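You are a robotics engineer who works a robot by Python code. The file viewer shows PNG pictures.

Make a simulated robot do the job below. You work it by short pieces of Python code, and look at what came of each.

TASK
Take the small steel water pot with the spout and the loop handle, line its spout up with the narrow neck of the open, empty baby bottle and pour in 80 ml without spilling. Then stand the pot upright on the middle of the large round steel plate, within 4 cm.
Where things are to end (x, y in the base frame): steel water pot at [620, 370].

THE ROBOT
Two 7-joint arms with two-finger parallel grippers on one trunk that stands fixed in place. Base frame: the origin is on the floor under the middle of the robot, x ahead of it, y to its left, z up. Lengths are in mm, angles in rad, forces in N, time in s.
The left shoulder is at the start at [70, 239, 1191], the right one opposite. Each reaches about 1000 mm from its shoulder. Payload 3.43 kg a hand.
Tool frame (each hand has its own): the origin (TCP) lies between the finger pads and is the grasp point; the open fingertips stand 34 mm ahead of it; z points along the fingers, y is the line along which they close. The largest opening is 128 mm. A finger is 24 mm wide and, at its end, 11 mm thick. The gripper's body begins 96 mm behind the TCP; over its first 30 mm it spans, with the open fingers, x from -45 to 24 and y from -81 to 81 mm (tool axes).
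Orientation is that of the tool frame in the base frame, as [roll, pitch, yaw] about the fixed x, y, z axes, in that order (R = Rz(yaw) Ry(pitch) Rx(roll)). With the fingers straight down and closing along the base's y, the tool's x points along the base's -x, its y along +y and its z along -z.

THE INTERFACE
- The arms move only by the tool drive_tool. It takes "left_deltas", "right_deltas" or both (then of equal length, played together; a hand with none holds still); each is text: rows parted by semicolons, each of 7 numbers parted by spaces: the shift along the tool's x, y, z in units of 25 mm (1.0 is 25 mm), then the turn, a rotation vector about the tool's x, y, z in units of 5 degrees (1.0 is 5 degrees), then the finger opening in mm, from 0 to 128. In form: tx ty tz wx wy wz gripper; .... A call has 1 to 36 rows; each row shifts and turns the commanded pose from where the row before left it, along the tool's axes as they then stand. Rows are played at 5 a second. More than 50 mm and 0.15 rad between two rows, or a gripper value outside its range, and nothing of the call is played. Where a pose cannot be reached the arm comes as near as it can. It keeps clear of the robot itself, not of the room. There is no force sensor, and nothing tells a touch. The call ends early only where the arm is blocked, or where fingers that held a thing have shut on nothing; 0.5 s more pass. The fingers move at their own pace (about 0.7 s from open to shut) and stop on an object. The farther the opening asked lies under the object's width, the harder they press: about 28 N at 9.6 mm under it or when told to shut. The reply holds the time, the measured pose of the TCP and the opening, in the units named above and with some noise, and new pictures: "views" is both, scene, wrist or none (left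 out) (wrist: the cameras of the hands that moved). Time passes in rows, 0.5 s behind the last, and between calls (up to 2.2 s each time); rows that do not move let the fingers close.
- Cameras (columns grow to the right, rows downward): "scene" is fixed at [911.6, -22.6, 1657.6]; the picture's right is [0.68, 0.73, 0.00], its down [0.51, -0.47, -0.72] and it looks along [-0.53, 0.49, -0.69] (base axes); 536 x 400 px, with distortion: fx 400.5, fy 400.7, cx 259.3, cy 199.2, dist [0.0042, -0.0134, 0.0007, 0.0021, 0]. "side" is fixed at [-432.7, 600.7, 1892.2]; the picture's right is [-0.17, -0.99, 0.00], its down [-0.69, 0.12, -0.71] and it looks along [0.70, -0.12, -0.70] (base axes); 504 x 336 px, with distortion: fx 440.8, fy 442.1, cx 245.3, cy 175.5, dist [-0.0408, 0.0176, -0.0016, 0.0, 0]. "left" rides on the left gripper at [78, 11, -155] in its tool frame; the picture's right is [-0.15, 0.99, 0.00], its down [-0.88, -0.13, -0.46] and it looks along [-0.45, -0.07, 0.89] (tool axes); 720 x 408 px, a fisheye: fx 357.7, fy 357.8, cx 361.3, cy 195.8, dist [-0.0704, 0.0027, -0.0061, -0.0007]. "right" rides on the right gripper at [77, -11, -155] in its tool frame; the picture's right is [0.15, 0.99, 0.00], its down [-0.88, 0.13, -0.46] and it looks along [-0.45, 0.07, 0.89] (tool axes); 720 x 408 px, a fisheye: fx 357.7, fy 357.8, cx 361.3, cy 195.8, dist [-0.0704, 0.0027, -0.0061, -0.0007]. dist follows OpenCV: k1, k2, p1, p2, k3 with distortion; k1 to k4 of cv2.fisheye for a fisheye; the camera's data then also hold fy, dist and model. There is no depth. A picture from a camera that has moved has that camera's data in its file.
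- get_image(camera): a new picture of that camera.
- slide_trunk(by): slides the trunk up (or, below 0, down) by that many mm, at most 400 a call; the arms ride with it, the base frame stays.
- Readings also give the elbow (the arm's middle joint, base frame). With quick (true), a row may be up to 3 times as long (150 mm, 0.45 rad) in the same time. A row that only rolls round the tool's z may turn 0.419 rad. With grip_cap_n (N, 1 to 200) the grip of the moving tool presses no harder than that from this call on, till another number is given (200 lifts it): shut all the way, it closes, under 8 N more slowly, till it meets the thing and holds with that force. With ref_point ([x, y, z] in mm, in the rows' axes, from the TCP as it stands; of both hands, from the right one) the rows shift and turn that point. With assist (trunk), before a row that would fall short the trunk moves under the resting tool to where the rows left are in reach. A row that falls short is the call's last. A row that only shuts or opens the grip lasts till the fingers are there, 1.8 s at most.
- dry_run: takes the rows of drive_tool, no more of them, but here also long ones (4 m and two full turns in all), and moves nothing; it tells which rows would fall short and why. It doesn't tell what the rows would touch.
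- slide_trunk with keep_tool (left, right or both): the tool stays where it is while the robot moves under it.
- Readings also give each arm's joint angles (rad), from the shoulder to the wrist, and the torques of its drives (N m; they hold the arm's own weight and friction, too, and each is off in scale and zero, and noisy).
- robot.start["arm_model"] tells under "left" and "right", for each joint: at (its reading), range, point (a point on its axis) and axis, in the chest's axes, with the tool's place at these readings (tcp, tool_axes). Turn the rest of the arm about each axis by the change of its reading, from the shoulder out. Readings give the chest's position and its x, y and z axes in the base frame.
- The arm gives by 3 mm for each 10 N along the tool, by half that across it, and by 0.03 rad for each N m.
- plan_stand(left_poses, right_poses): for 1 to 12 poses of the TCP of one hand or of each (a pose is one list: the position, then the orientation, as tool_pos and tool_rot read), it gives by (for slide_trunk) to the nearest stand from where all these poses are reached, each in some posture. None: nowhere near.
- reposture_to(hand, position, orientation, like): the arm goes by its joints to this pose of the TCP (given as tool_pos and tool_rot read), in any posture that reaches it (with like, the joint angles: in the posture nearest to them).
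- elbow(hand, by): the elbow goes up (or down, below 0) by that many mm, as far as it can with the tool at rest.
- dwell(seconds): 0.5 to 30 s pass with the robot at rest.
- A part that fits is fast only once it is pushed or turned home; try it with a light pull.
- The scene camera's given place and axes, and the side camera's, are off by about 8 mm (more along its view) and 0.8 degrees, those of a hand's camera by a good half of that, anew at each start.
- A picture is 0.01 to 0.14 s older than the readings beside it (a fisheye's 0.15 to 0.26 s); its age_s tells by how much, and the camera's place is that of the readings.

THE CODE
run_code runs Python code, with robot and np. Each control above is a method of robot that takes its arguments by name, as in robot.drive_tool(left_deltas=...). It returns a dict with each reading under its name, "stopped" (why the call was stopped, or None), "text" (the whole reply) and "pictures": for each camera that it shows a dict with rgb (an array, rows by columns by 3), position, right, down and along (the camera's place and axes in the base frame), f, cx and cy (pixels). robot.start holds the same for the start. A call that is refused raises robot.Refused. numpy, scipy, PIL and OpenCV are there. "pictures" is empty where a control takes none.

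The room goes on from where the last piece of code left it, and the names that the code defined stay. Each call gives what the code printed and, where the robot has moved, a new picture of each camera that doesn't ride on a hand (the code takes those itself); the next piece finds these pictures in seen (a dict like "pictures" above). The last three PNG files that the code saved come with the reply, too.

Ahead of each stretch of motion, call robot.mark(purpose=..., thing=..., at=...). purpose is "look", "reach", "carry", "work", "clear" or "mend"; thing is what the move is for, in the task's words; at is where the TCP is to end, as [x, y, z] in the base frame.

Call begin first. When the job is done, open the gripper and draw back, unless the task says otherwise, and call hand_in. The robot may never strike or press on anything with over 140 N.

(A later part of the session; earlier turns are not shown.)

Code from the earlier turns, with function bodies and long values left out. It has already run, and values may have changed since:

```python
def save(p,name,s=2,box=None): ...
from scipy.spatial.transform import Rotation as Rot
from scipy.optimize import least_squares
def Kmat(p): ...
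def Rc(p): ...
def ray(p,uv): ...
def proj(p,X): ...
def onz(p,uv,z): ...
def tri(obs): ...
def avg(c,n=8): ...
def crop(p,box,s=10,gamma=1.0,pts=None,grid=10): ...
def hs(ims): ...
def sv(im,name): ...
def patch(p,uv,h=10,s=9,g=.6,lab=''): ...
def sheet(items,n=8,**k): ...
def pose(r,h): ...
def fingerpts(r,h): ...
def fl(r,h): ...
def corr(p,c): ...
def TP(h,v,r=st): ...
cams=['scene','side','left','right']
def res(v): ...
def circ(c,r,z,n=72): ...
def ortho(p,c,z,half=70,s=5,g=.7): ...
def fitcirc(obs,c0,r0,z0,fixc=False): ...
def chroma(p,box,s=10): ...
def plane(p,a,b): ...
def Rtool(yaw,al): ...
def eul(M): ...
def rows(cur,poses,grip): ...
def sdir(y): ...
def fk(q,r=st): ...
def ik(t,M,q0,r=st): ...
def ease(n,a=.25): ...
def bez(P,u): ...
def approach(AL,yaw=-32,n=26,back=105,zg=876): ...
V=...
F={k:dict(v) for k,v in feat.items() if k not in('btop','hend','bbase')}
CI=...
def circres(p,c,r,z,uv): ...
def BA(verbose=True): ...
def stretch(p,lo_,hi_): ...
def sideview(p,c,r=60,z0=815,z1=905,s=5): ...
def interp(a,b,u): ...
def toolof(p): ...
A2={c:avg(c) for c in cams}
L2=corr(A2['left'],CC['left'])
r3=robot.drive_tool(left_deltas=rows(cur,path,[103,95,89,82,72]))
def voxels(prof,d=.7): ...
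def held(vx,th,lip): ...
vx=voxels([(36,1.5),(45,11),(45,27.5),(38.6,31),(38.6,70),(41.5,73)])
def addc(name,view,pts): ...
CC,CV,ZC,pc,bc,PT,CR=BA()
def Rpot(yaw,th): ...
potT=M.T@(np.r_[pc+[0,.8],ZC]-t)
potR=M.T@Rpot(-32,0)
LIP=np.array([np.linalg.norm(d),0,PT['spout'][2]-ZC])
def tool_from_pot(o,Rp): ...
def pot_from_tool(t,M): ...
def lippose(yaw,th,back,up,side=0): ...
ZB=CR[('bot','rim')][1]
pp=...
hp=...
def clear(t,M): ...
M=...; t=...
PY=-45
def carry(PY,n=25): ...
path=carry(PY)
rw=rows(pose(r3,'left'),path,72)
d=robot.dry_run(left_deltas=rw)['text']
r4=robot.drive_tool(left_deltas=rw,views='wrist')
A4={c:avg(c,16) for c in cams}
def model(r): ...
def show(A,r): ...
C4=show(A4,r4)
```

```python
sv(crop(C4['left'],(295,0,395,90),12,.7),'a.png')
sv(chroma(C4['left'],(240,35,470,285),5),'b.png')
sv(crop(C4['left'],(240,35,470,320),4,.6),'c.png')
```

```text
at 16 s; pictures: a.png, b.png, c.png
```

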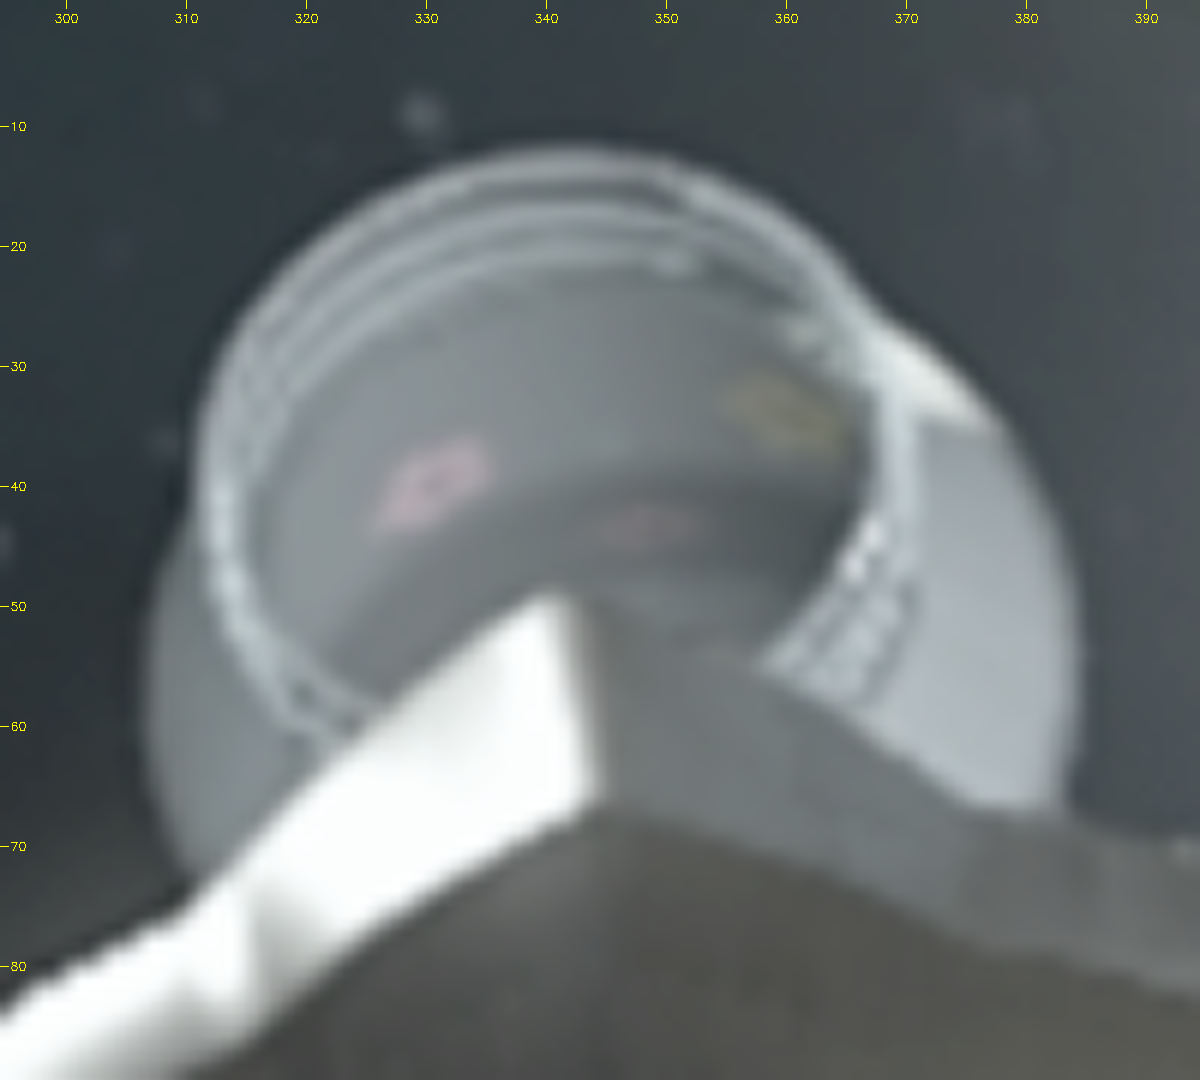

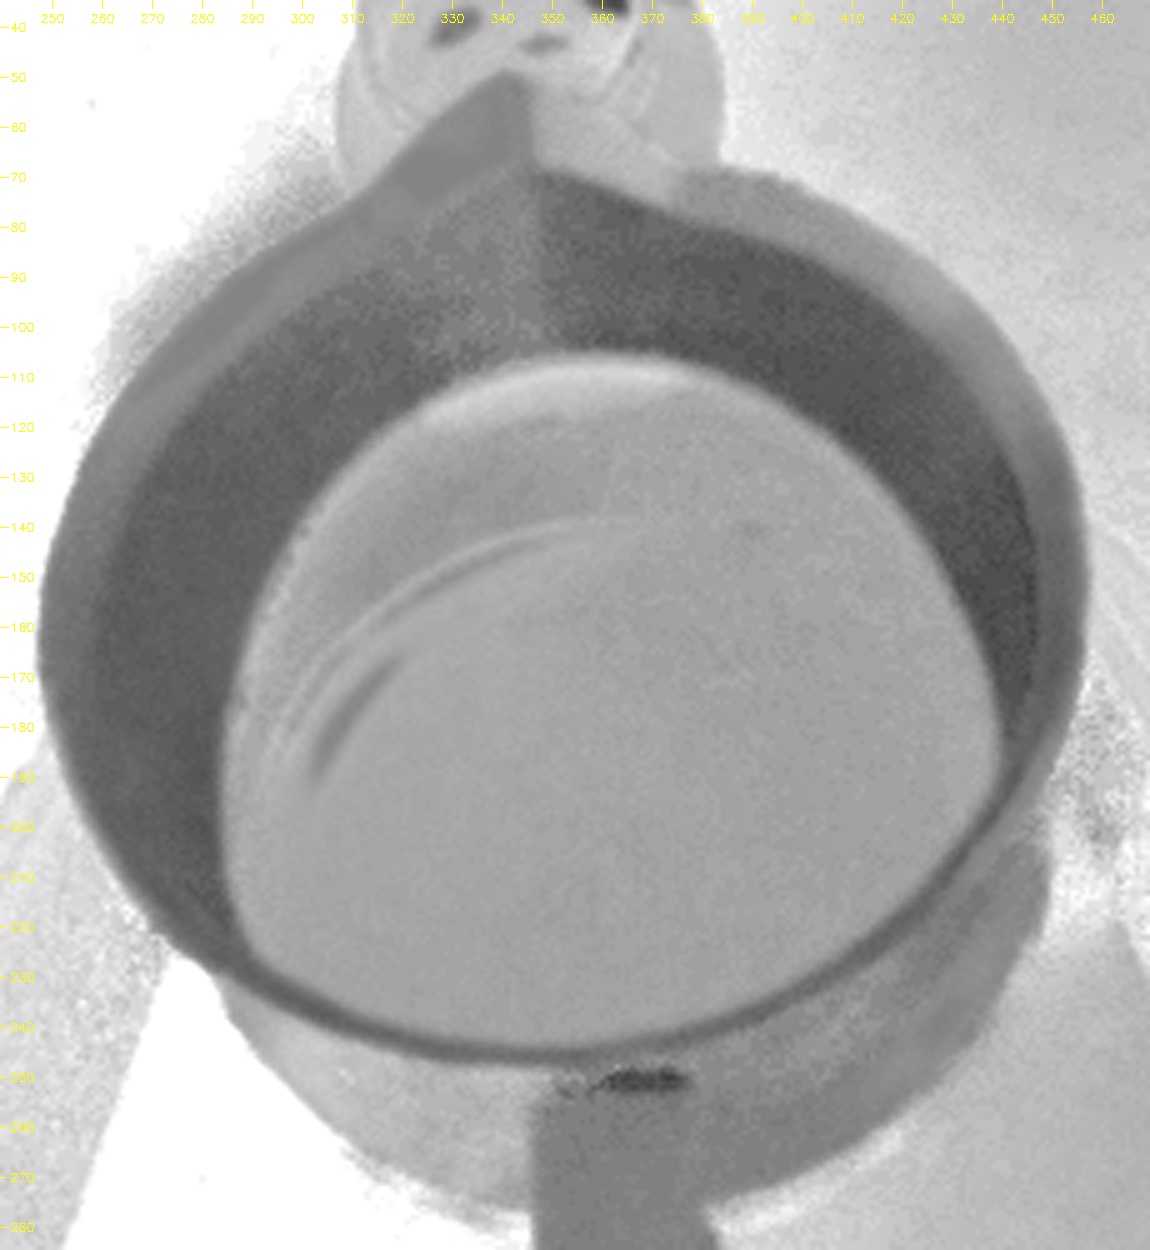

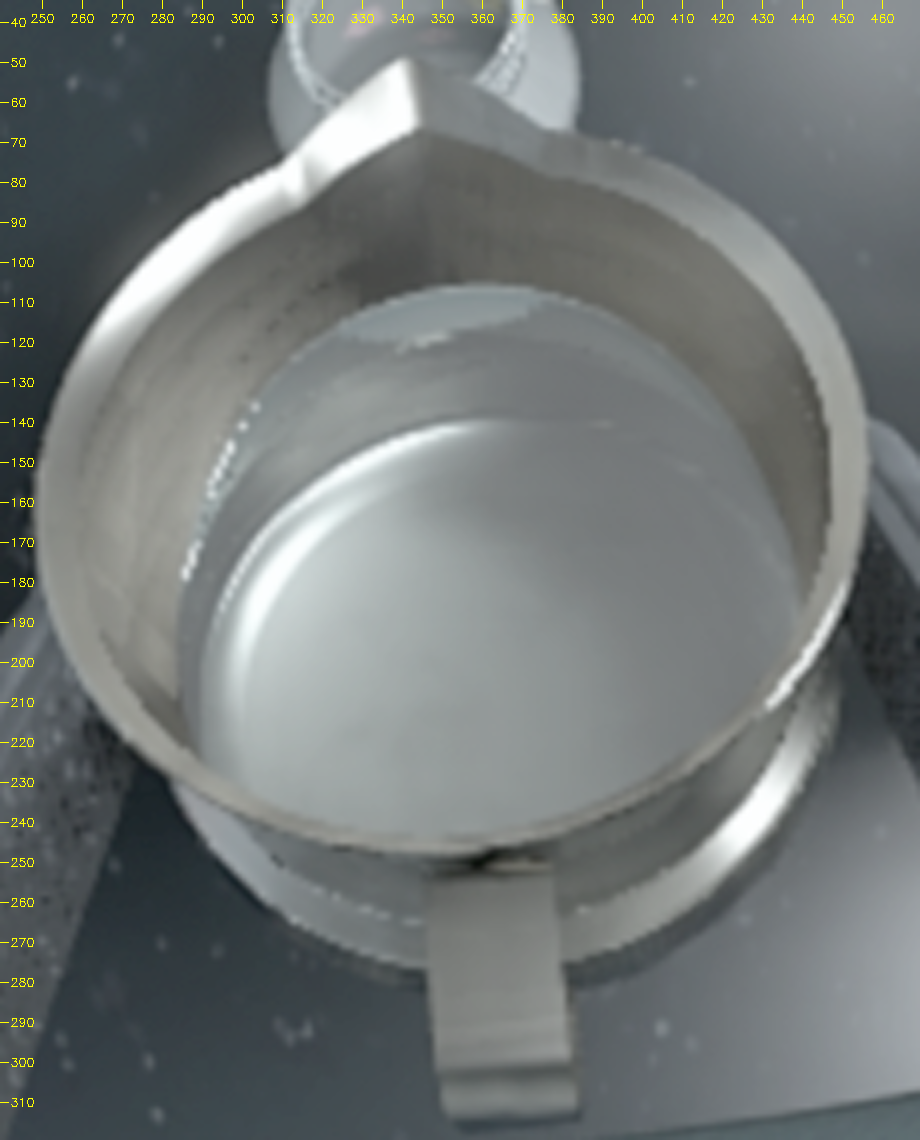

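```python
V['L4']=(A4['left'],'left')
addc(('bot','rim'),'L4',[(342,13),(330,15.3),(320,21.7),(314,30),(312,40),(314.5,50),(319,55.2),(324,58.3),(359,54.7),(364,49),(367,43),(368.6,35),(366,26),(360,18.7),(352,14.5)])
addc(('bot','sh'),'L4',[(306.3,57),(307.3,66),(308.3,46),(376,32.5),(381.5,41.5),(384.5,53),(383.5,64)])
CC,CV,ZC,pc,bc,PT,CR=BA()
ZB=CR[('bot','rim')][1]
d=PT['spout'][:2]-pc;y0=np.degrees(np.arctan2(d[1],d[0]));LIP=np.array([np.linalg.norm(d),0,PT['spout'][2]-ZC]);print(LIP,y0)
def inpot(p,o,Rp):
    q=dict(p);q['position']=Rp.T@(p['position']-o)
    for k in('right','down','along'):q[k]=Rp.T@p[k]
    return q
rim4=[(248,162),(251,139),(260,118),(274,100),(294,83.5),(390,69.5),(412,78),(430,91),(446,111),(454.5,131),(456.7,152),(454,175),(442,202),(418,225),(390,240),(355,247),(320,244.5),(294,235),(259,203),(251,184)]
sh4=[(284,236),(296,252),(314,267),(330,274),(344,276.5),(382,274.5),(400,268.5),(418,257)]
sh2=[(298,249.5),(315,264),(331,271.3),(347,274.2),(384,272),(402,266),(420,254.5)]
o2,Rp2=np.r_[pc,ZC],Rpot(y0,0)
print('L2 shoulder res',circres(inpot(CV['L2'],o2,Rp2),(0,0),CR['pot','shout'][0],CR['pot','shout'][1]-ZC,sh2).round(1))
oN,RN=pot_from_tool(*pose(r4,'left'))
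def f(v):
    q=inpot(CV['L4'],oN+v[:3],RN@Rot.from_rotvec(v[3:]).as_matrix())
    return np.r_[circres(q,(0,0),CR['pot','rim'][0],CR['pot','rim'][1]-ZC,rim4),circres(q,(0,0),CR['pot','shout'][0],CR['pot','shout'][1]-ZC,sh4),2*(proj(q,LIP)[0]-(341,48.8)),v[3:]/.03]
s=least_squares(f,np.zeros(6),x_scale='jac');print(s.x[:3],np.degrees(s.x[3:]),s.fun.round(1))
o4,Rp4=oN+s.x[:3],RN@Rot.from_rotvec(s.x[3:]).as_matrix()
def rel(o,Rp):
    l=o+Rp@LIP-np.r_[bc,ZB];return 'back %.1f side %.1f up %.1f'%(-l@sdir(PY),l@sdir(PY+90),l[2]),Rot.from_matrix(Rp).as_euler('ZYX',degrees=True).round(2)
print(rel(o4,Rp4))
def waterpts(p,o,Rp,uv,r=38.7):
    q=inpot(p,o,Rp);d=np.atleast_2d(ray(q,uv));c=q['position']
    a=(d[:,:2]**2).sum(1);b=d[:,:2]@c[:2];cc=c[:2]@c[:2]-r*r
    t=(-b+np.sqrt(np.maximum(b*b-a*cc,0)))/a;return c+d*t[:,None]
w4=[(284,190),(286,172),(291,155),(300,139),(312,125),(326,114),(342,107),(360,105),(380,108.5),(398,117),(414,131),(426,147),(435,165)]
X=waterpts(CV['L4'],o4,Rp4,w4);print(np.c_[X,(X@Rp4.T)[:,2]/Rp4[2,2]].round(1))
X=waterpts(CV['L2'],o2,Rp2,[k for k in CI.items() if k[0][:2]==('pot','water')][0][1]['L2']);print(X.round(1))
m=o4+np.vstack([circ((0,0),42,73.2),circ((0,0),44.9,27.9),LIP])@Rp4.T
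sv(hs([crop(A4['scene'],(270,120,320,175),14,.6,proj(CV['scene'],m)),crop(A4['right'],(660,25,710,80),14,.6,proj(corr(A4['right'],CC['right']),m))]),'a.png')
```

```text
speck [ 424.8 1125.5  824.3] [-0.3  0.   0.   0.4  0.1  0.3 -0.   0.1]
seam [325.3 451.6 824. ] [-0.4  0.4 -0.1 -0.7 -0.  -0.3  0.3 -0.  -0.1  0.1]
hole [580.1 554.2 919.6] [ 0.  -0.4  0.1  0.2 -0.4 -0.3]
teat [366.5 974.9 868.8] [-0.2 -0.  -0.2 -0.1 -0.1 -0.1 -0.2  0.3]
tw1 [640.1 169.9 824. ] [-0.  -0.1 -0.1 -0.  -0.6  0.2  0.3  0.2]
tw2 [777.4 300.8 824.8] [-0.4  0.2 -0.6  0.2  0.3  0.2]
tw3 [905.2 163.8 826.3] [-0.   0.2 -0.   0.1]
tw4 [766.3  34.5 826. ] [0.2 0.  0.1 0.1]
doily [313.1 575.5 825. ] [-0.2  0.2  0.3 -0.1  0.1 -0.5 -0.7  0.2]
spout [553.1 775.8 898.8] [ 0.5 -0.4  0.6  0.4 -0.  -0.2 -0.2 -0.2  0.1  0.1]
hend [457.1 835.3 891.6] [-0.1 -0.3  0.3 -1.  -0.2  1.3  0.   0.2  0.3  0.6]
('pot', 'rim') r 42.1 z 897.4 h 73.3 rms 0.61
('pot', 'flare') r 38.6 z 894.1 h 69.9 rms 0.65
('pot', 'water') r 38.8 z 857.9 h 33.8 rms 0.42
('pot', 'shin') r 39.6 z 855.5 h 31.4 rms 0.25
('pot', 'shout') r 44.9 z 852.1 h 28.0 rms 0.45
('pot', 'bot') r 46.0 z 835.2 h 11.1 rms 0.70
('pot', 'hl') r 38.5 z 840.0 h 15.9 rms 0.66
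('bot', 'rim') r 15.8 z 926.9 h 102.7 rms 0.28
('bot', 'neck') r 16.6 z 912.0 h 87.8 rms 0.22
('bot', 'sh') r 24.7 z 899.3 h 75.2 rms 0.40
('bot', 'base') r 24.8 z 827.7 h 3.6 rms 0.26
165.68453495502115 321 [824.164  31.571  29.364 508.361 803.858 281.235 691.777] [1.383 1.337 1.224 0.735 0.525 0.606 0.58 ]
[0.1 1.2 0.2 1.2 0.2 1.3 0.2 1.5 0.2 1.3 0.4 1.6 0.6 1.7 0.1 1.2 0.4 1.4 0.1 1.2 0.4 1.4]
scene [  2.715 -10.032  -2.783] [ 0.325 -0.403 -0.486]
side [-3.71  -1.012 -1.422] [-0.495  0.13   0.169]
left [-0.763 -2.069  6.066] [ 0.056  0.532 -0.5  ]
right [ 1.396 -1.094 -1.062] [ 0.405  0.1   -0.381]
[52.809  0.    74.666] -32.15823744791027
L2 shoulder res [-0.3  0.4  0.3 -0.7 -1.2 -0.8 -0.9]
[-0.097  2.63  -0.854] [ 1.041 -0.151  0.561] [-0.   0.3  0.5  0.2  0.3 -0.3  0.2  0.  -0.3 -0.3 -0.8  0.1  1.3  0.4  0.1 -0.6 -0.5 -0.2  0.3  0.1 -0.7 -0.7  0.4  0.5 -0.3 -0.3  0.3  0.3  0.  -0.2  0.6
 -0.1  0.3]
('back 17.7 side -1.2 up 23.1', array([-44.65,  24.02,   1.27]))
[[  3.5  38.5  30.5  29.8]
 [ 12.3  36.7  33.1  28.4]
 [ 20.   33.1  36.4  28.2]
 [ 27.2  27.5  39.3  27.8]
 [ 32.9  20.4  42.2  28. ]
 [ 36.6  12.5  44.9  28.9]
 [ 38.5   3.8  46.6  29.5]
 [ 38.3  -5.4  46.6  29.4]
 [ 35.6 -15.3  45.2  29. ]
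 [ 30.5 -23.8  43.1  28.9]
 [ 23.2 -31.   39.6  28.6]
 [ 14.7 -35.8  36.9  29.6]
 [  4.2 -38.5  36.7  33.9]]
[[ -1.5  38.7  33.1]
 [  8.7  37.7  33.7]
 [ 18.2  34.2  34.8]
 [ 27.1  27.6  34.9]
 [ 34.1  18.3  34.1]
 [ 37.8   8.4  33.5]
 [ 38.1  -6.8  33.2]
 [ 33.6 -19.3  34.3]
 [ 25.9 -28.8  34.7]
 [ 16.5 -35.   34.8]
 [  5.8 -38.3  34.4]
 [ -4.1 -38.5  34.1]]
at 16 s; pictures: a.png
```

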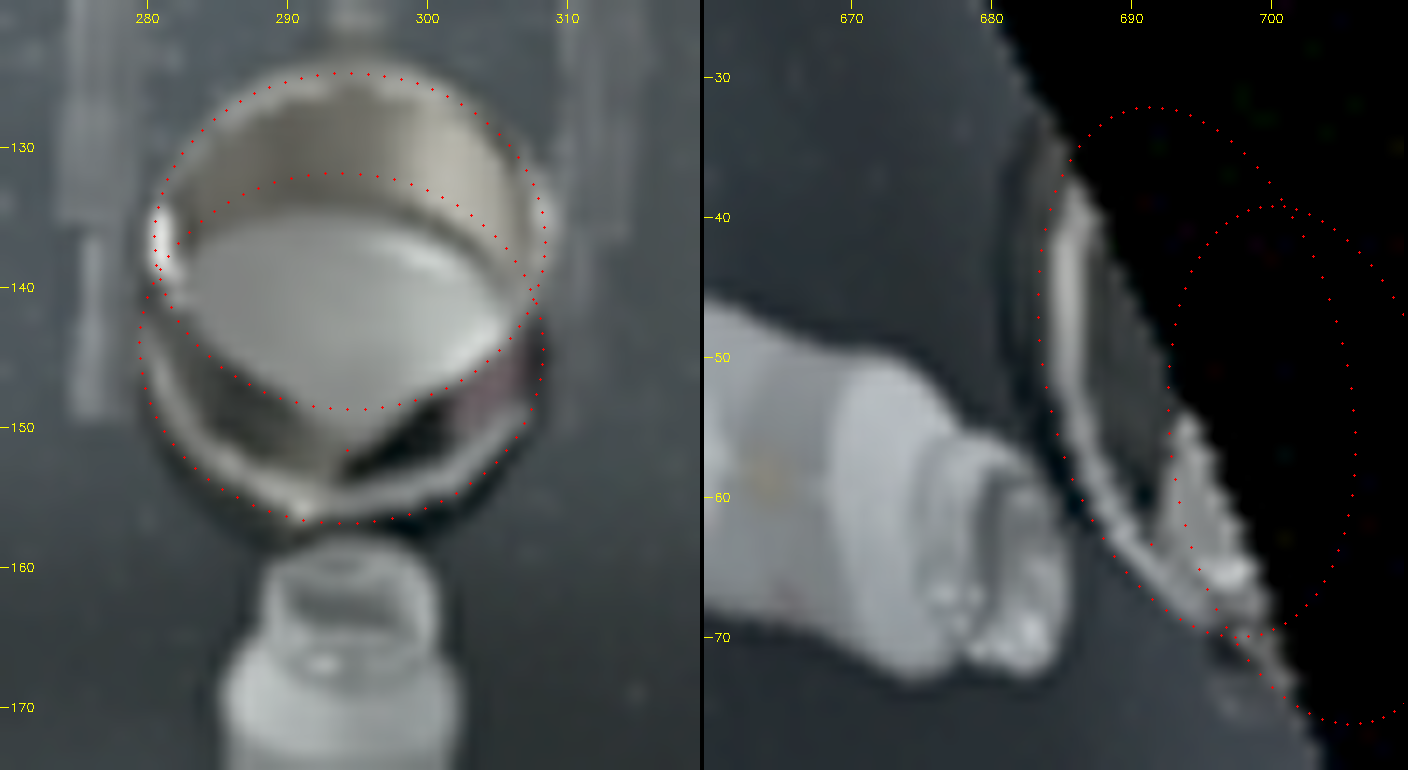

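```python
t,M=pose(r4,'left');potT=M.T@(o4-t);potR=M.T@Rp4
print('V at 24',held(vx,24,(0,29.2)))
def upf(th): return float(np.interp(th,[24,30,36,45,55,70],[23,17,13,10,8,8]))
path=[]
for u in ease(8,.4):
    th=24+12*u
    o,Rp=lippose(PY,th,17.7+(3-17.7)*u,23.1+(13-23.1)*u,-1.2*(1-u))
    l=o+Rp@LIP;Rp=Rp@Rot.from_euler('x',1.27*(1-u),degrees=True).as_matrix()
    path.append(tool_from_pot(l-Rp@LIP,Rp))
print([round(clear(*p),1) for p in path])
rw=rows(pose(r4,'left'),path,72)
d=robot.dry_run(left_deltas=rw)['text'];print(d);assert 'every row' in d
robot.mark(purpose='work',thing='pour from the steel water pot into the baby bottle',at=path[-1][0].tolist())
r5=robot.drive_tool(left_deltas=rw,views='wrist');print(r5['text'])
cmd=path[-1]
print(rel(*pot_from_tool(*pose(r5,'left'))))
A5={c:avg(c,16) for c in cams}
C5=show(A5,r5)
sv(chroma(C5['left'],(240,35,470,285),5),'c.png')
```

```text
V at 24 155.00047607537226
[np.float64(19.5), np.float64(18.2), np.float64(15.8), np.float64(13.1), np.float64(10.4), np.float64(7.9), np.float64(6.4), np.float64(6.1)]
rows 8 max step [2.961 0.041]
every row is in reach
clock: 18.1
left_tool_pos: [227.9, 744.2, 943.9]
left_tool_rot: [3.126, -0.245, -0.769]
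left_gripper_width: 91.6
left_joint angles: [0.808, 2.117, -1.381, 1.702, 2.197, -1.011, 1.759]
left_joint torques: [-4.58, 15.28, 7.55, -3.91, 0.31, 0.0, 0.45]
left_elbow: [-68.3, 619.9, 1329.6]
right_tool_pos: [517.6, 77.5, 1239.5]
right_tool_rot: [-3.14, -0.002, 3.141]
right_gripper_width: 127.7
right_joint angles: [2.035, 0.093, -1.414, 1.471, -1.119, 1.796, -1.672]
right_joint torques: [23.44, 3.89, 6.86, -4.34, 0.38, 0.26, 0.1]
right_elbow: [452.5, -246.0, 1390.1]
left joints allow a turn about the tool's z of: [4.887, -1.745]
trunk travel left (down, up): [-671.0, 269.0]
chest position: [3.5, 3.6, 1191.3]
chest axes: [[1.0, 0.0, -0.0024], [0.0, 1.0, -0.0029], [0.0024, 0.0029, 1.0]]
('back 4.0 side -0.1 up 11.9', array([-44.64,  35.94,   0.3 ]))
at 19 s; pictures: scene, side, a.png, b.png, c.png
```

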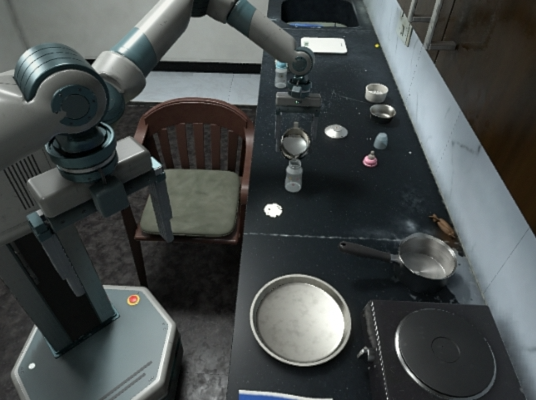

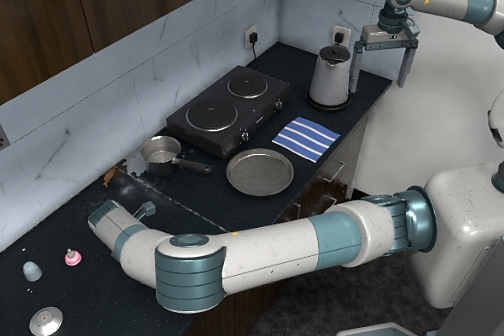

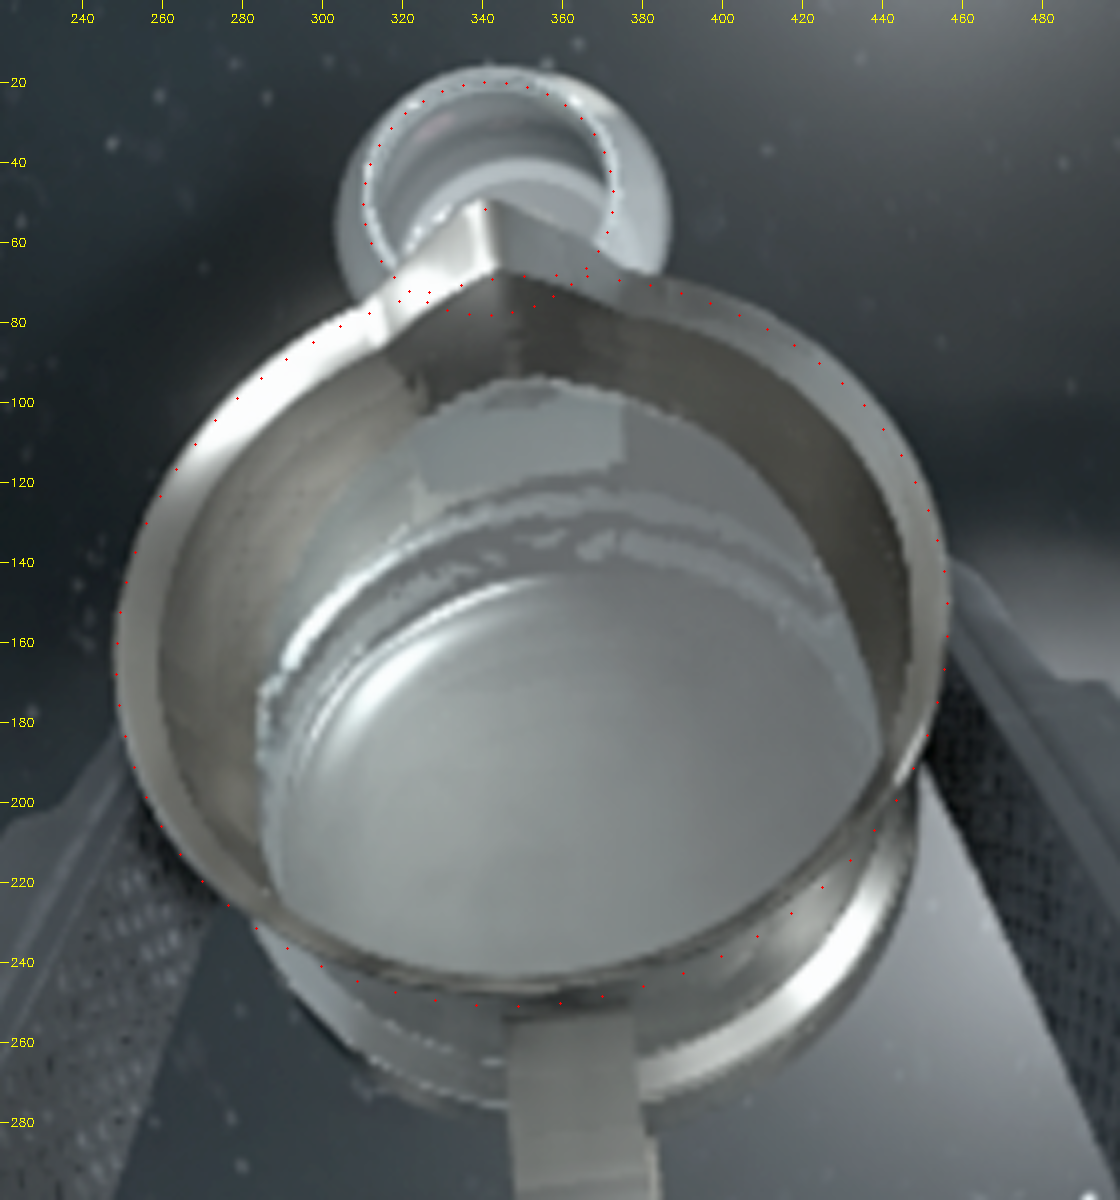

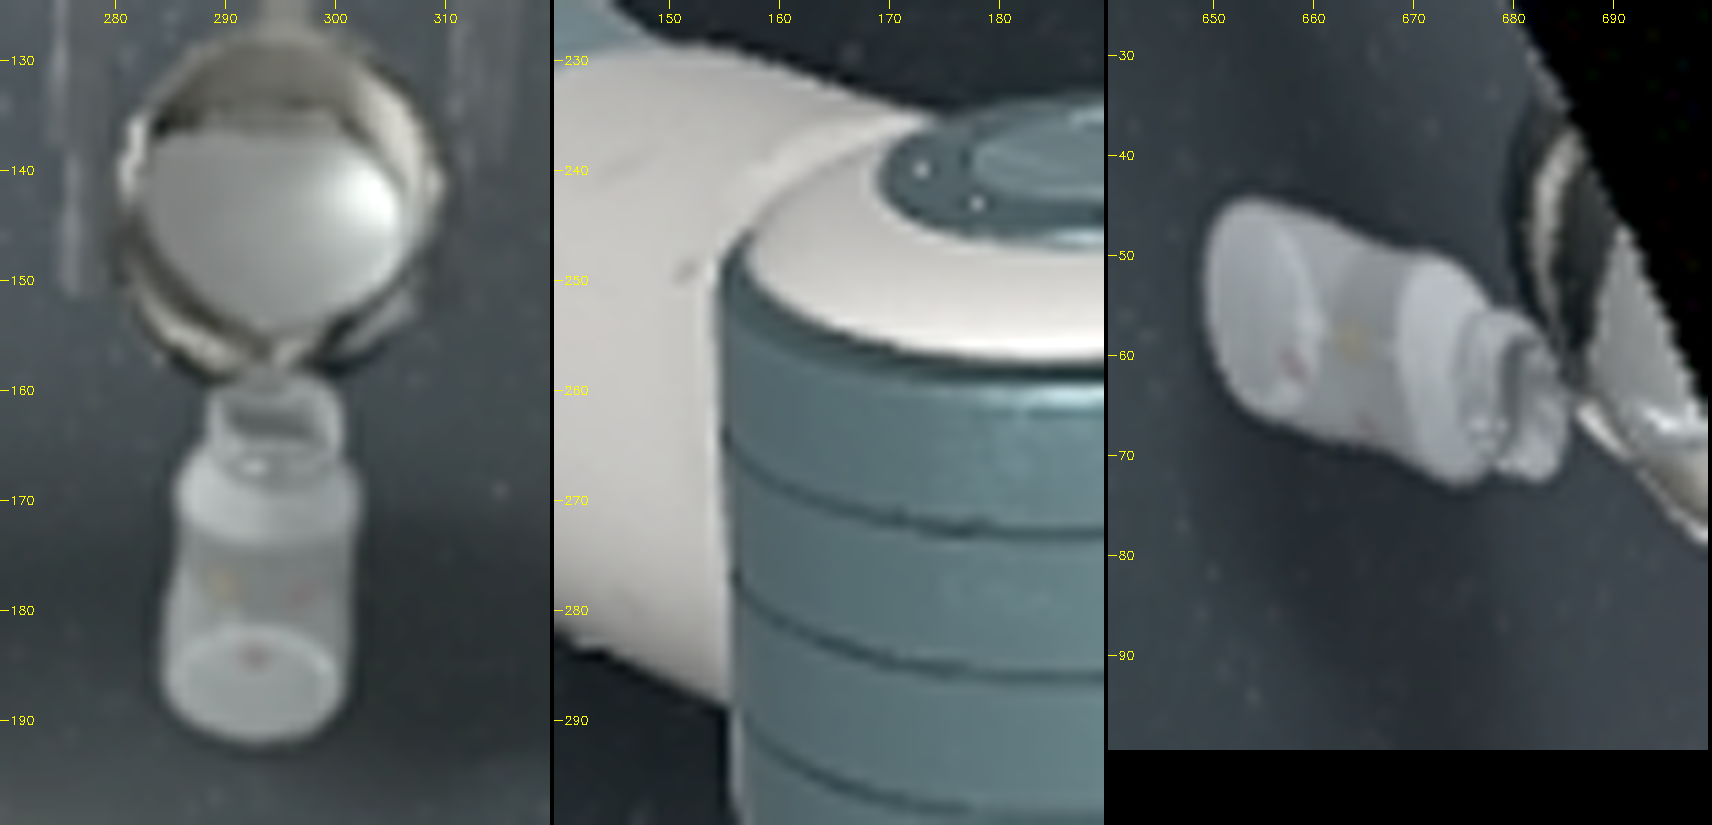

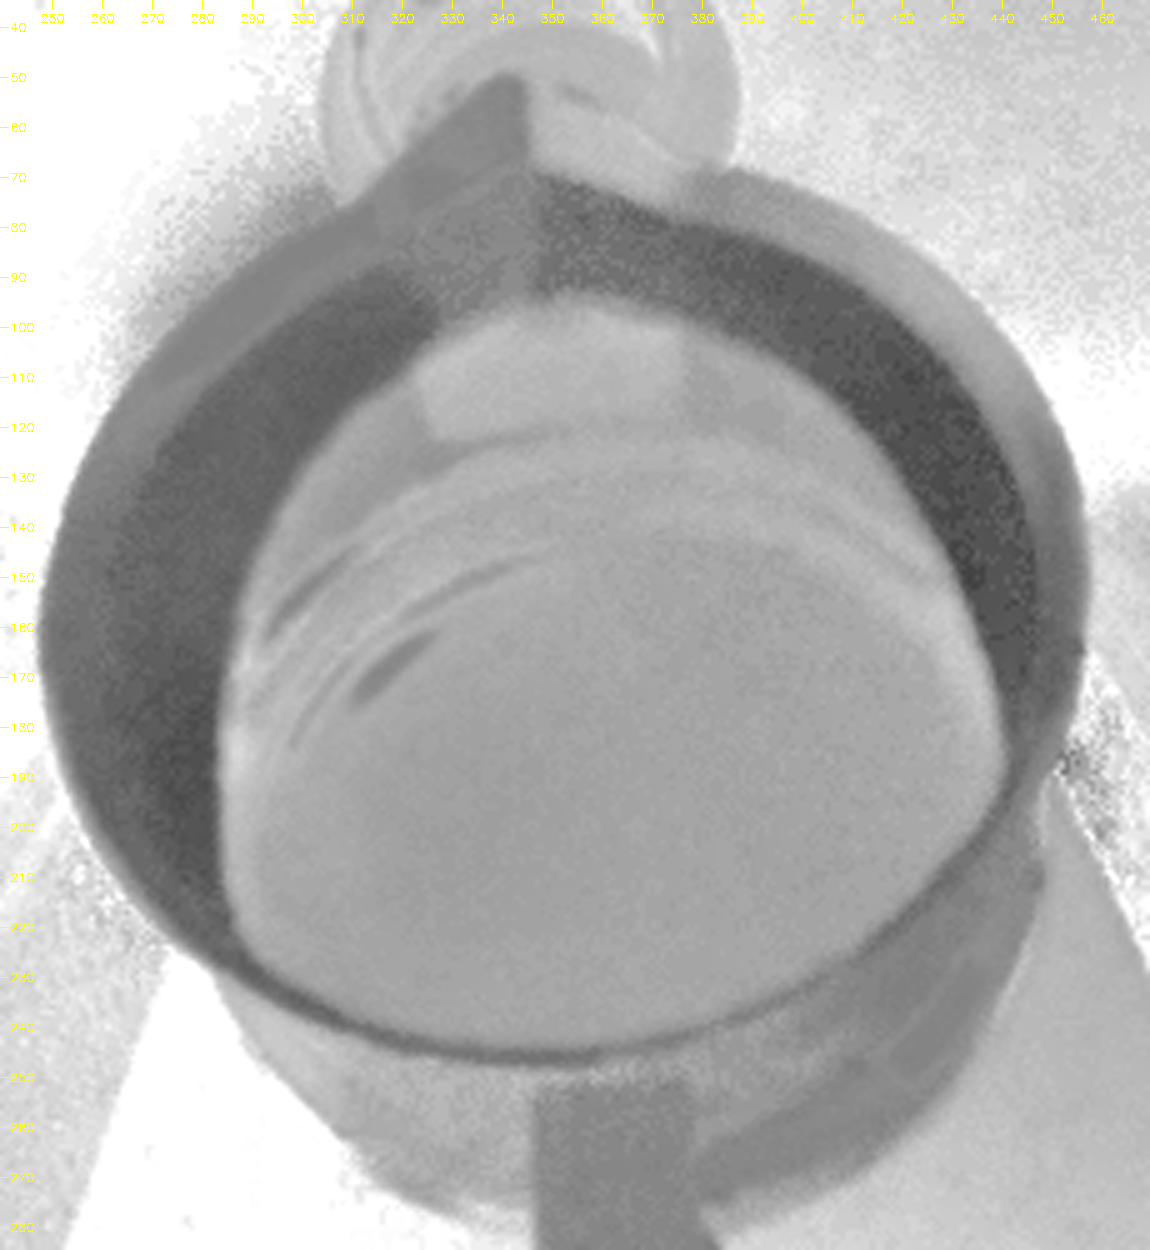

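```python
QP=inpot(CV['L4'],o4,Rp4)
I3=np.eye(3);Z3=np.zeros(3)
w5=[(284,176),(287,156),(293,140),(302,125),(312,114),(324,104),(338,96),(354,93.5),(370,96.5),(388,103.5),(404,113),(417,128),(427,146),(434,163)]
X=waterpts(QP,Z3,I3,w5);o5,Rp5=pot_from_tool(*pose(r5,'left'));print(np.c_[X,(X@Rp5.T)[:,2]/Rp5[2,2]].round(1))
for h in (26,27,28): print(h,held(vx,36,(0,h)))
for h in (28,29,30,31,32,33): print(h,held(vx,0,(0,h)))
print(proj(QP,[[38.7,0,h] for h in(30,40,50,55,60,65,70)]+[[42,0,73.3]]))
sv(hs([crop(A5['left'],(295,5,395,85),9,.7),crop(A5['scene'],(272,120,318,166),16,.7)]),'a.png')
```

```text
[[  9.6  37.5  34.1  27.4]
 [ 17.8  34.4  39.7  27. ]
 [ 24.2  30.2  43.8  26.4]
 [ 29.9  24.6  47.7  26.1]
 [ 33.8  18.8  50.4  26. ]
 [ 36.8  12.1  53.3  26.7]
 [ 38.4   4.7  56.   28.2]
 [ 38.6  -3.3  56.2  28.2]
 [ 37.1 -10.9  54.   27. ]
 [ 33.6 -19.2  51.3  26.9]
 [ 28.3 -26.4  49.1  28.5]
 [ 21.8 -32.   44.4  28.4]
 [ 14.1 -36.   38.9  28.5]
 [  5.6 -38.3  36.1  31.9]]
26 135.27366674818737
27 140.24577667038994
28 145.26103748844554
28 157.27237301032625
29 163.1176012561462
30 168.48820571105358
31 173.41659822238702
32 178.09837311666524
33 182.78014801094344
[[352.663 123.689]
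 [350.769 113.143]
 [348.711 101.7  ]
 [347.615  95.614]
 [346.471  89.272]
 [345.278  82.662]
 [344.033  75.774]
 [342.733  66.062]]
at 19 s; pictures: a.png
```

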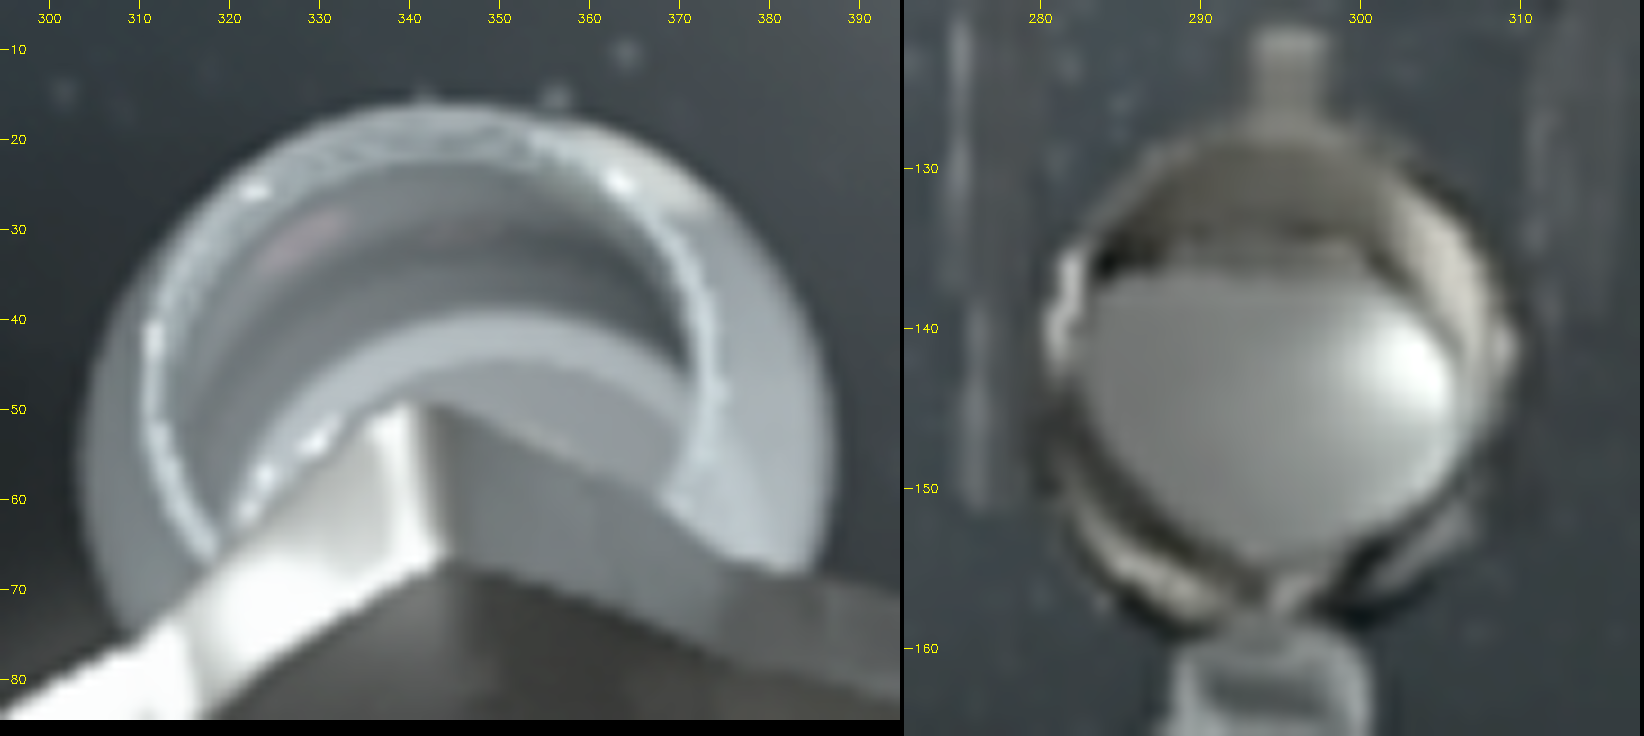

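```python
Sc=CV['scene']
def planehit(p,uv,o,Rp,h):
    z=(o+Rp@[0,0,h])[2];return (np.atleast_2d(onz(p,uv,z))-o)@Rp
e5=[(284,137),(287,136.2),(291,136.4),(295,136.7),(299,136.9),(302,138),(305,141),(306,145),(282.7,143)]
e4=[(283,138),(286,135.5),(290,134.7),(295,134.9),(299,136),(303,138.5),(305.5,141.5)]
for h in (27.5,31): print(h,planehit(Sc,e5,o5,Rp5,h).round(1).tolist())
for h in (29.2,32): print(h,planehit(Sc,e4,o4,Rp4,h).round(1).tolist())
ims=[]
for A,o,Rp in((A4,o4,Rp4),(A5,o5,Rp5)):
    m=o+np.vstack([circ((0,0),42,73.2,36),circ((0,0),38.7,33),circ((0,0),36,1.5,120)])@Rp.T
    ims.append(hs([crop(A['scene'],(274,120,316,164),12,.7),chroma(A['scene'],(274,120,316,164),12),crop(A['scene'],(274,120,316,164),12,.7,proj(Sc,m))]))
sv(np.vstack(ims),'a.png')
ims=[]
for A,o,Rp in((A4,o4,Rp4),(A5,o5,Rp5)):
    m=o+np.vstack([circ((0,0),46,11,72),circ((0,0),36,0,120)])@Rp.T
    ims.append(crop(stretch(A['right'],0,90),(665,20,705,75),14,.8,proj(corr(A['right'],CC['right']),m)))
sv(hs(ims),'b.png')
```

```text
27.5 [[-35.9, -31.3, 1.7], [-39.8, -21.8, -1.2], [-39.4, -9.0, -1.0], [-38.5, 3.7, -0.4], [-38.1, 16.4, -0.2], [-33.5, 25.8, 3.1], [-20.6, 34.7, 12.4], [-3.4, 37.1, 24.8], [-9.3, -35.3, 20.9]]
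31 [[-34.2, -31.4, 6.4], [-38.1, -21.9, 3.5], [-37.7, -9.2, 3.7], [-36.8, 3.4, 4.3], [-36.4, 16.1, 4.5], [-31.9, 25.4, 7.8], [-19.0, 34.3, 17.1], [-1.9, 36.7, 29.4], [-7.8, -35.4, 25.6]]
29.2 [[-28.3, -34.3, 17.4], [-41.3, -24.9, 11.3], [-46.0, -12.0, 9.0], [-45.6, 4.0, 8.8], [-40.5, 16.7, 10.8], [-28.4, 29.1, 15.9], [-13.8, 36.6, 22.2]]
32 [[-25.9, -34.3, 21.2], [-39.0, -24.9, 15.2], [-43.6, -12.1, 12.8], [-43.2, 3.8, 12.6], [-38.2, 16.5, 14.6], [-26.1, 28.9, 19.7], [-11.5, 36.3, 26.1]]
at 19 s; pictures: a.png, b.png
```

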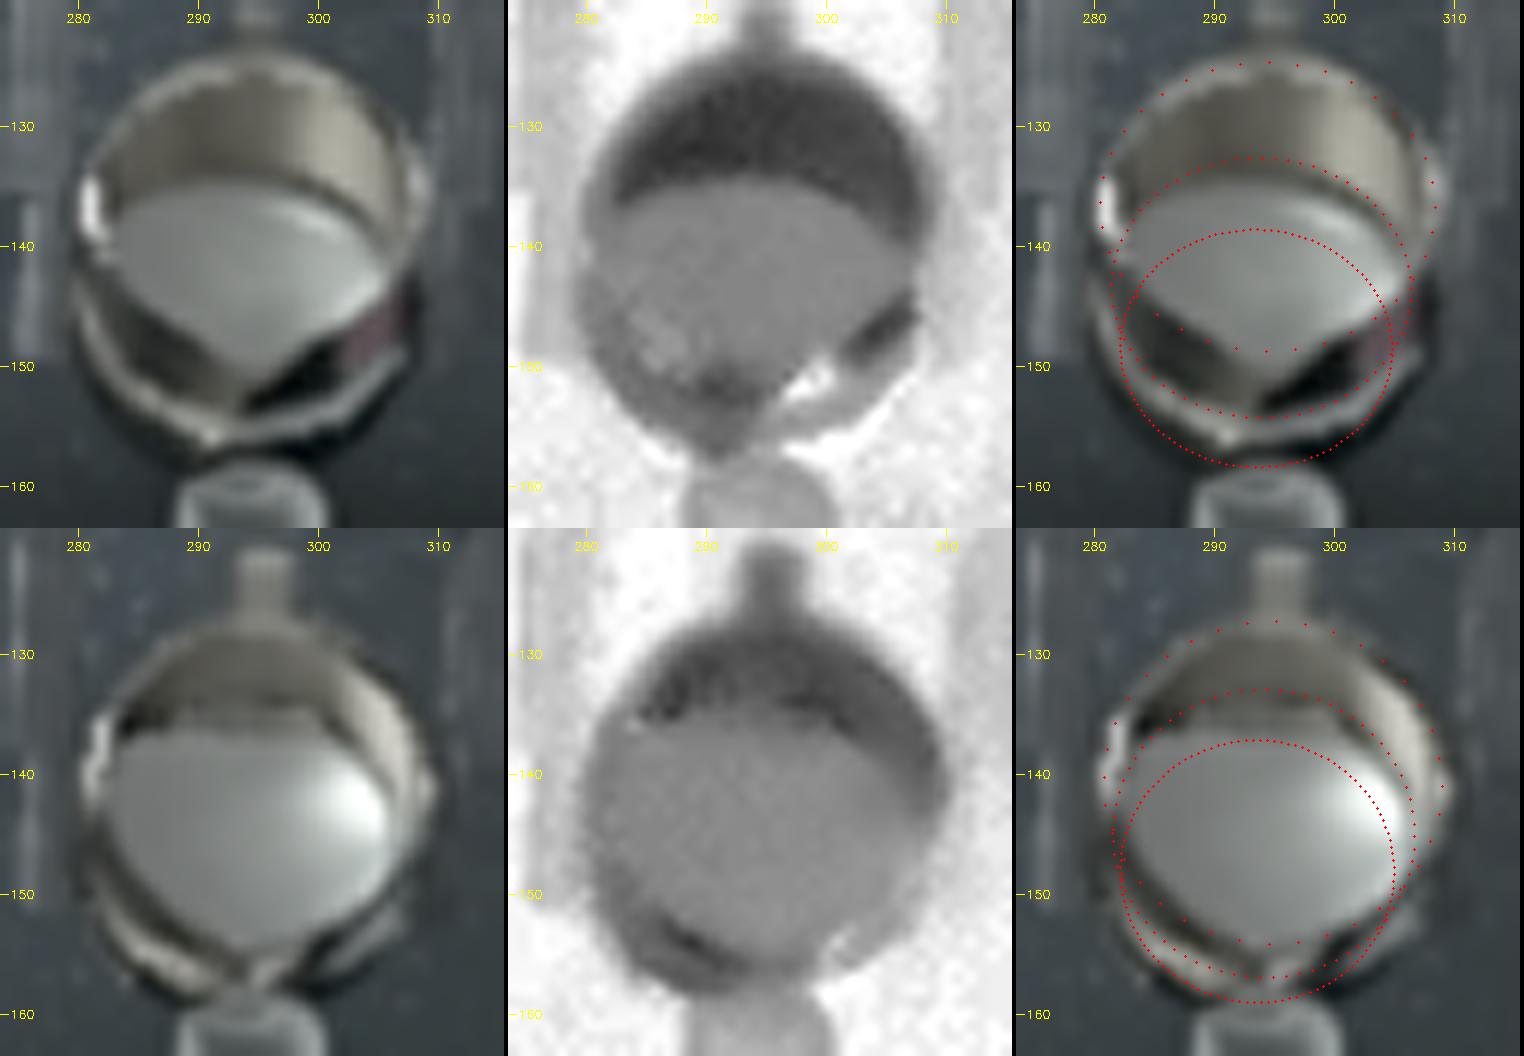

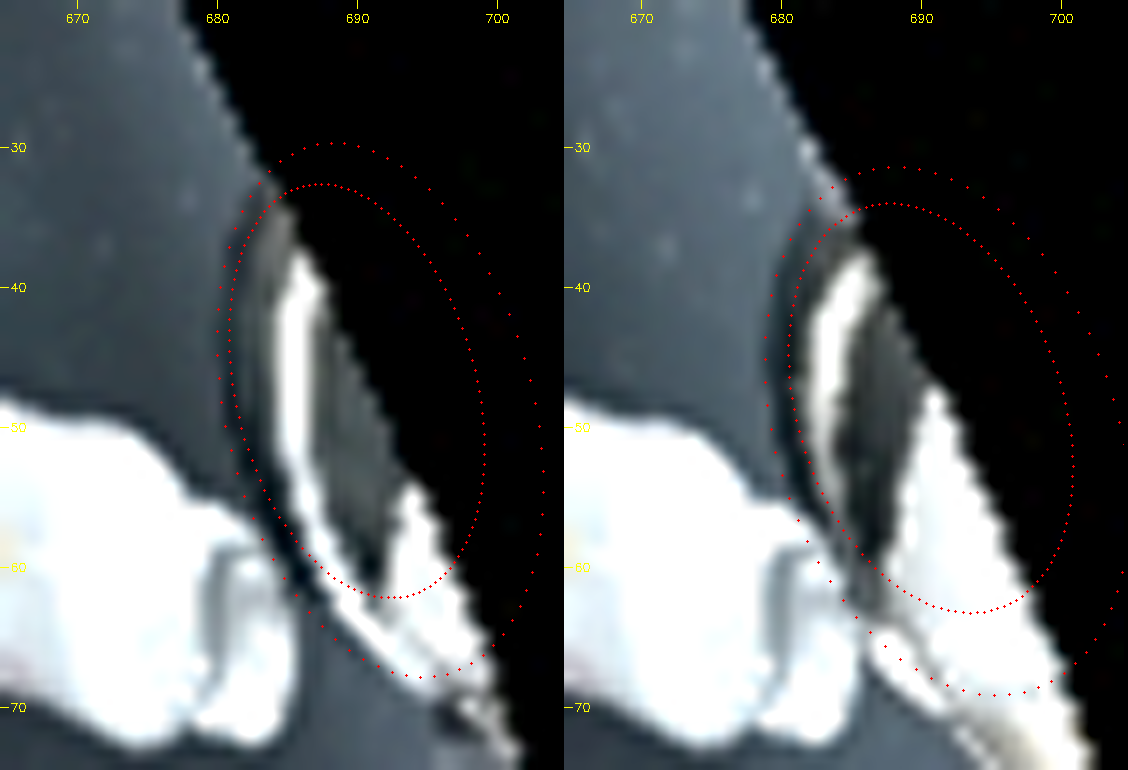

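```python
def tiltpath(r,th1,n,back=3,a=.2):
    o,Rp=pot_from_tool(*pose(r,'left'));l=o+Rp@LIP-np.r_[bc,ZB];y,th0,ro=Rot.from_matrix(Rp).as_euler('ZYX',degrees=True)
    b0,s0,u0=-l@sdir(PY),l@sdir(PY+90),l[2]-upf(th0);out=[]
    for u in ease(n,a):
        th=th0+(th1-th0)*u;k=max(0,1-2*u)
        o,Rp=lippose(PY,th,back+(b0-back)*k,upf(th)+u0*k,s0*k);l=o+Rp@LIP
        Rp=Rot.from_euler('ZYX',[y,th,ro],degrees=True).as_matrix()
        out.append(tool_from_pot(l-Rp@LIP,Rp))
    return out
path=tiltpath(r5,50,20,back=3.5);print([round(float(clear(*p)),1) for p in path])
rw=rows(pose(r5,'left'),path,72)
d=robot.dry_run(left_deltas=rw)['text'];print(d);assert 'every row' in d
robot.mark(purpose='work',thing='pour from the steel water pot into the baby bottle',at=path[-1][0].tolist())
r6=robot.drive_tool(left_deltas=rw,views='both');print(r6['text'])
seq=[r6['pictures']['left']]+[robot.get_image(camera='left')['pictures']['left'] for _ in range(3)]
print(rel(*pot_from_tool(*pose(r6,'left'))))
A6={c:avg(c,16) for c in cams}
sv(hs([crop(p,(295,5,395,125),3,.7) for p in seq+[A6['left']]]),'a.png')
def bview(A): return hs([crop(A['scene'],(275,145,315,200),12,.6),crop(A['right'],(640,30,700,85),12,.6)])
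sv(hs([crop(r6['pictures']['scene'],(275,145,315,200),12,.6),bview(A6)]),'b.png')
sv(crop(A6['left'],(220,0,500,300),4,.7,grid=20),'c.png')
```

```text
[6.1, 6.1, 6.2, 6.3, 6.4, 6.5, 6.6, 6.7, 6.8, 6.9, 7.0, 7.0, 7.1, 7.2, 7.3, 7.4, 7.5, 7.6, 7.6, 7.6]
rows 20 max step [0.932 0.015]
every row is in reach
clock: 22.8
left_tool_pos: [231.1, 741.3, 958.2]
left_tool_rot: [3.125, -0.002, -0.77]
left_gripper_width: 91.6
left_joint angles: [0.597, 2.136, -1.19, 1.817, 1.97, -1.018, 2.035]
left_joint torques: [-1.15, 18.13, 7.22, -5.08, -0.06, -0.23, 0.57]
left_elbow: [-35.3, 619.2, 1366.7]
right_tool_pos: [517.8, 77.5, 1239.5]
right_tool_rot: [-3.14, -0.002, 3.141]
right_gripper_width: 127.7
right_joint angles: [2.037, 0.093, -1.414, 1.471, -1.119, 1.796, -1.672]
right_joint torques: [23.52, 3.69, 7.14, -4.26, 0.37, 0.27, 0.07]
right_elbow: [452.5, -246.0, 1390.1]
left joints allow a turn about the tool's z of: [5.061, -1.571]
trunk travel left (down, up): [-671.0, 269.0]
chest position: [3.8, 3.4, 1191.3]
chest axes: [[1.0, 0.0, -0.0026], [0.0, 1.0, -0.0028], [0.0026, 0.0028, 1.0]]
('back 3.0 side -0.0 up 9.3', array([-44.91,  49.86,  -0.01]))
at 38 s; pictures: scene, side, a.png, b.png, c.png
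```

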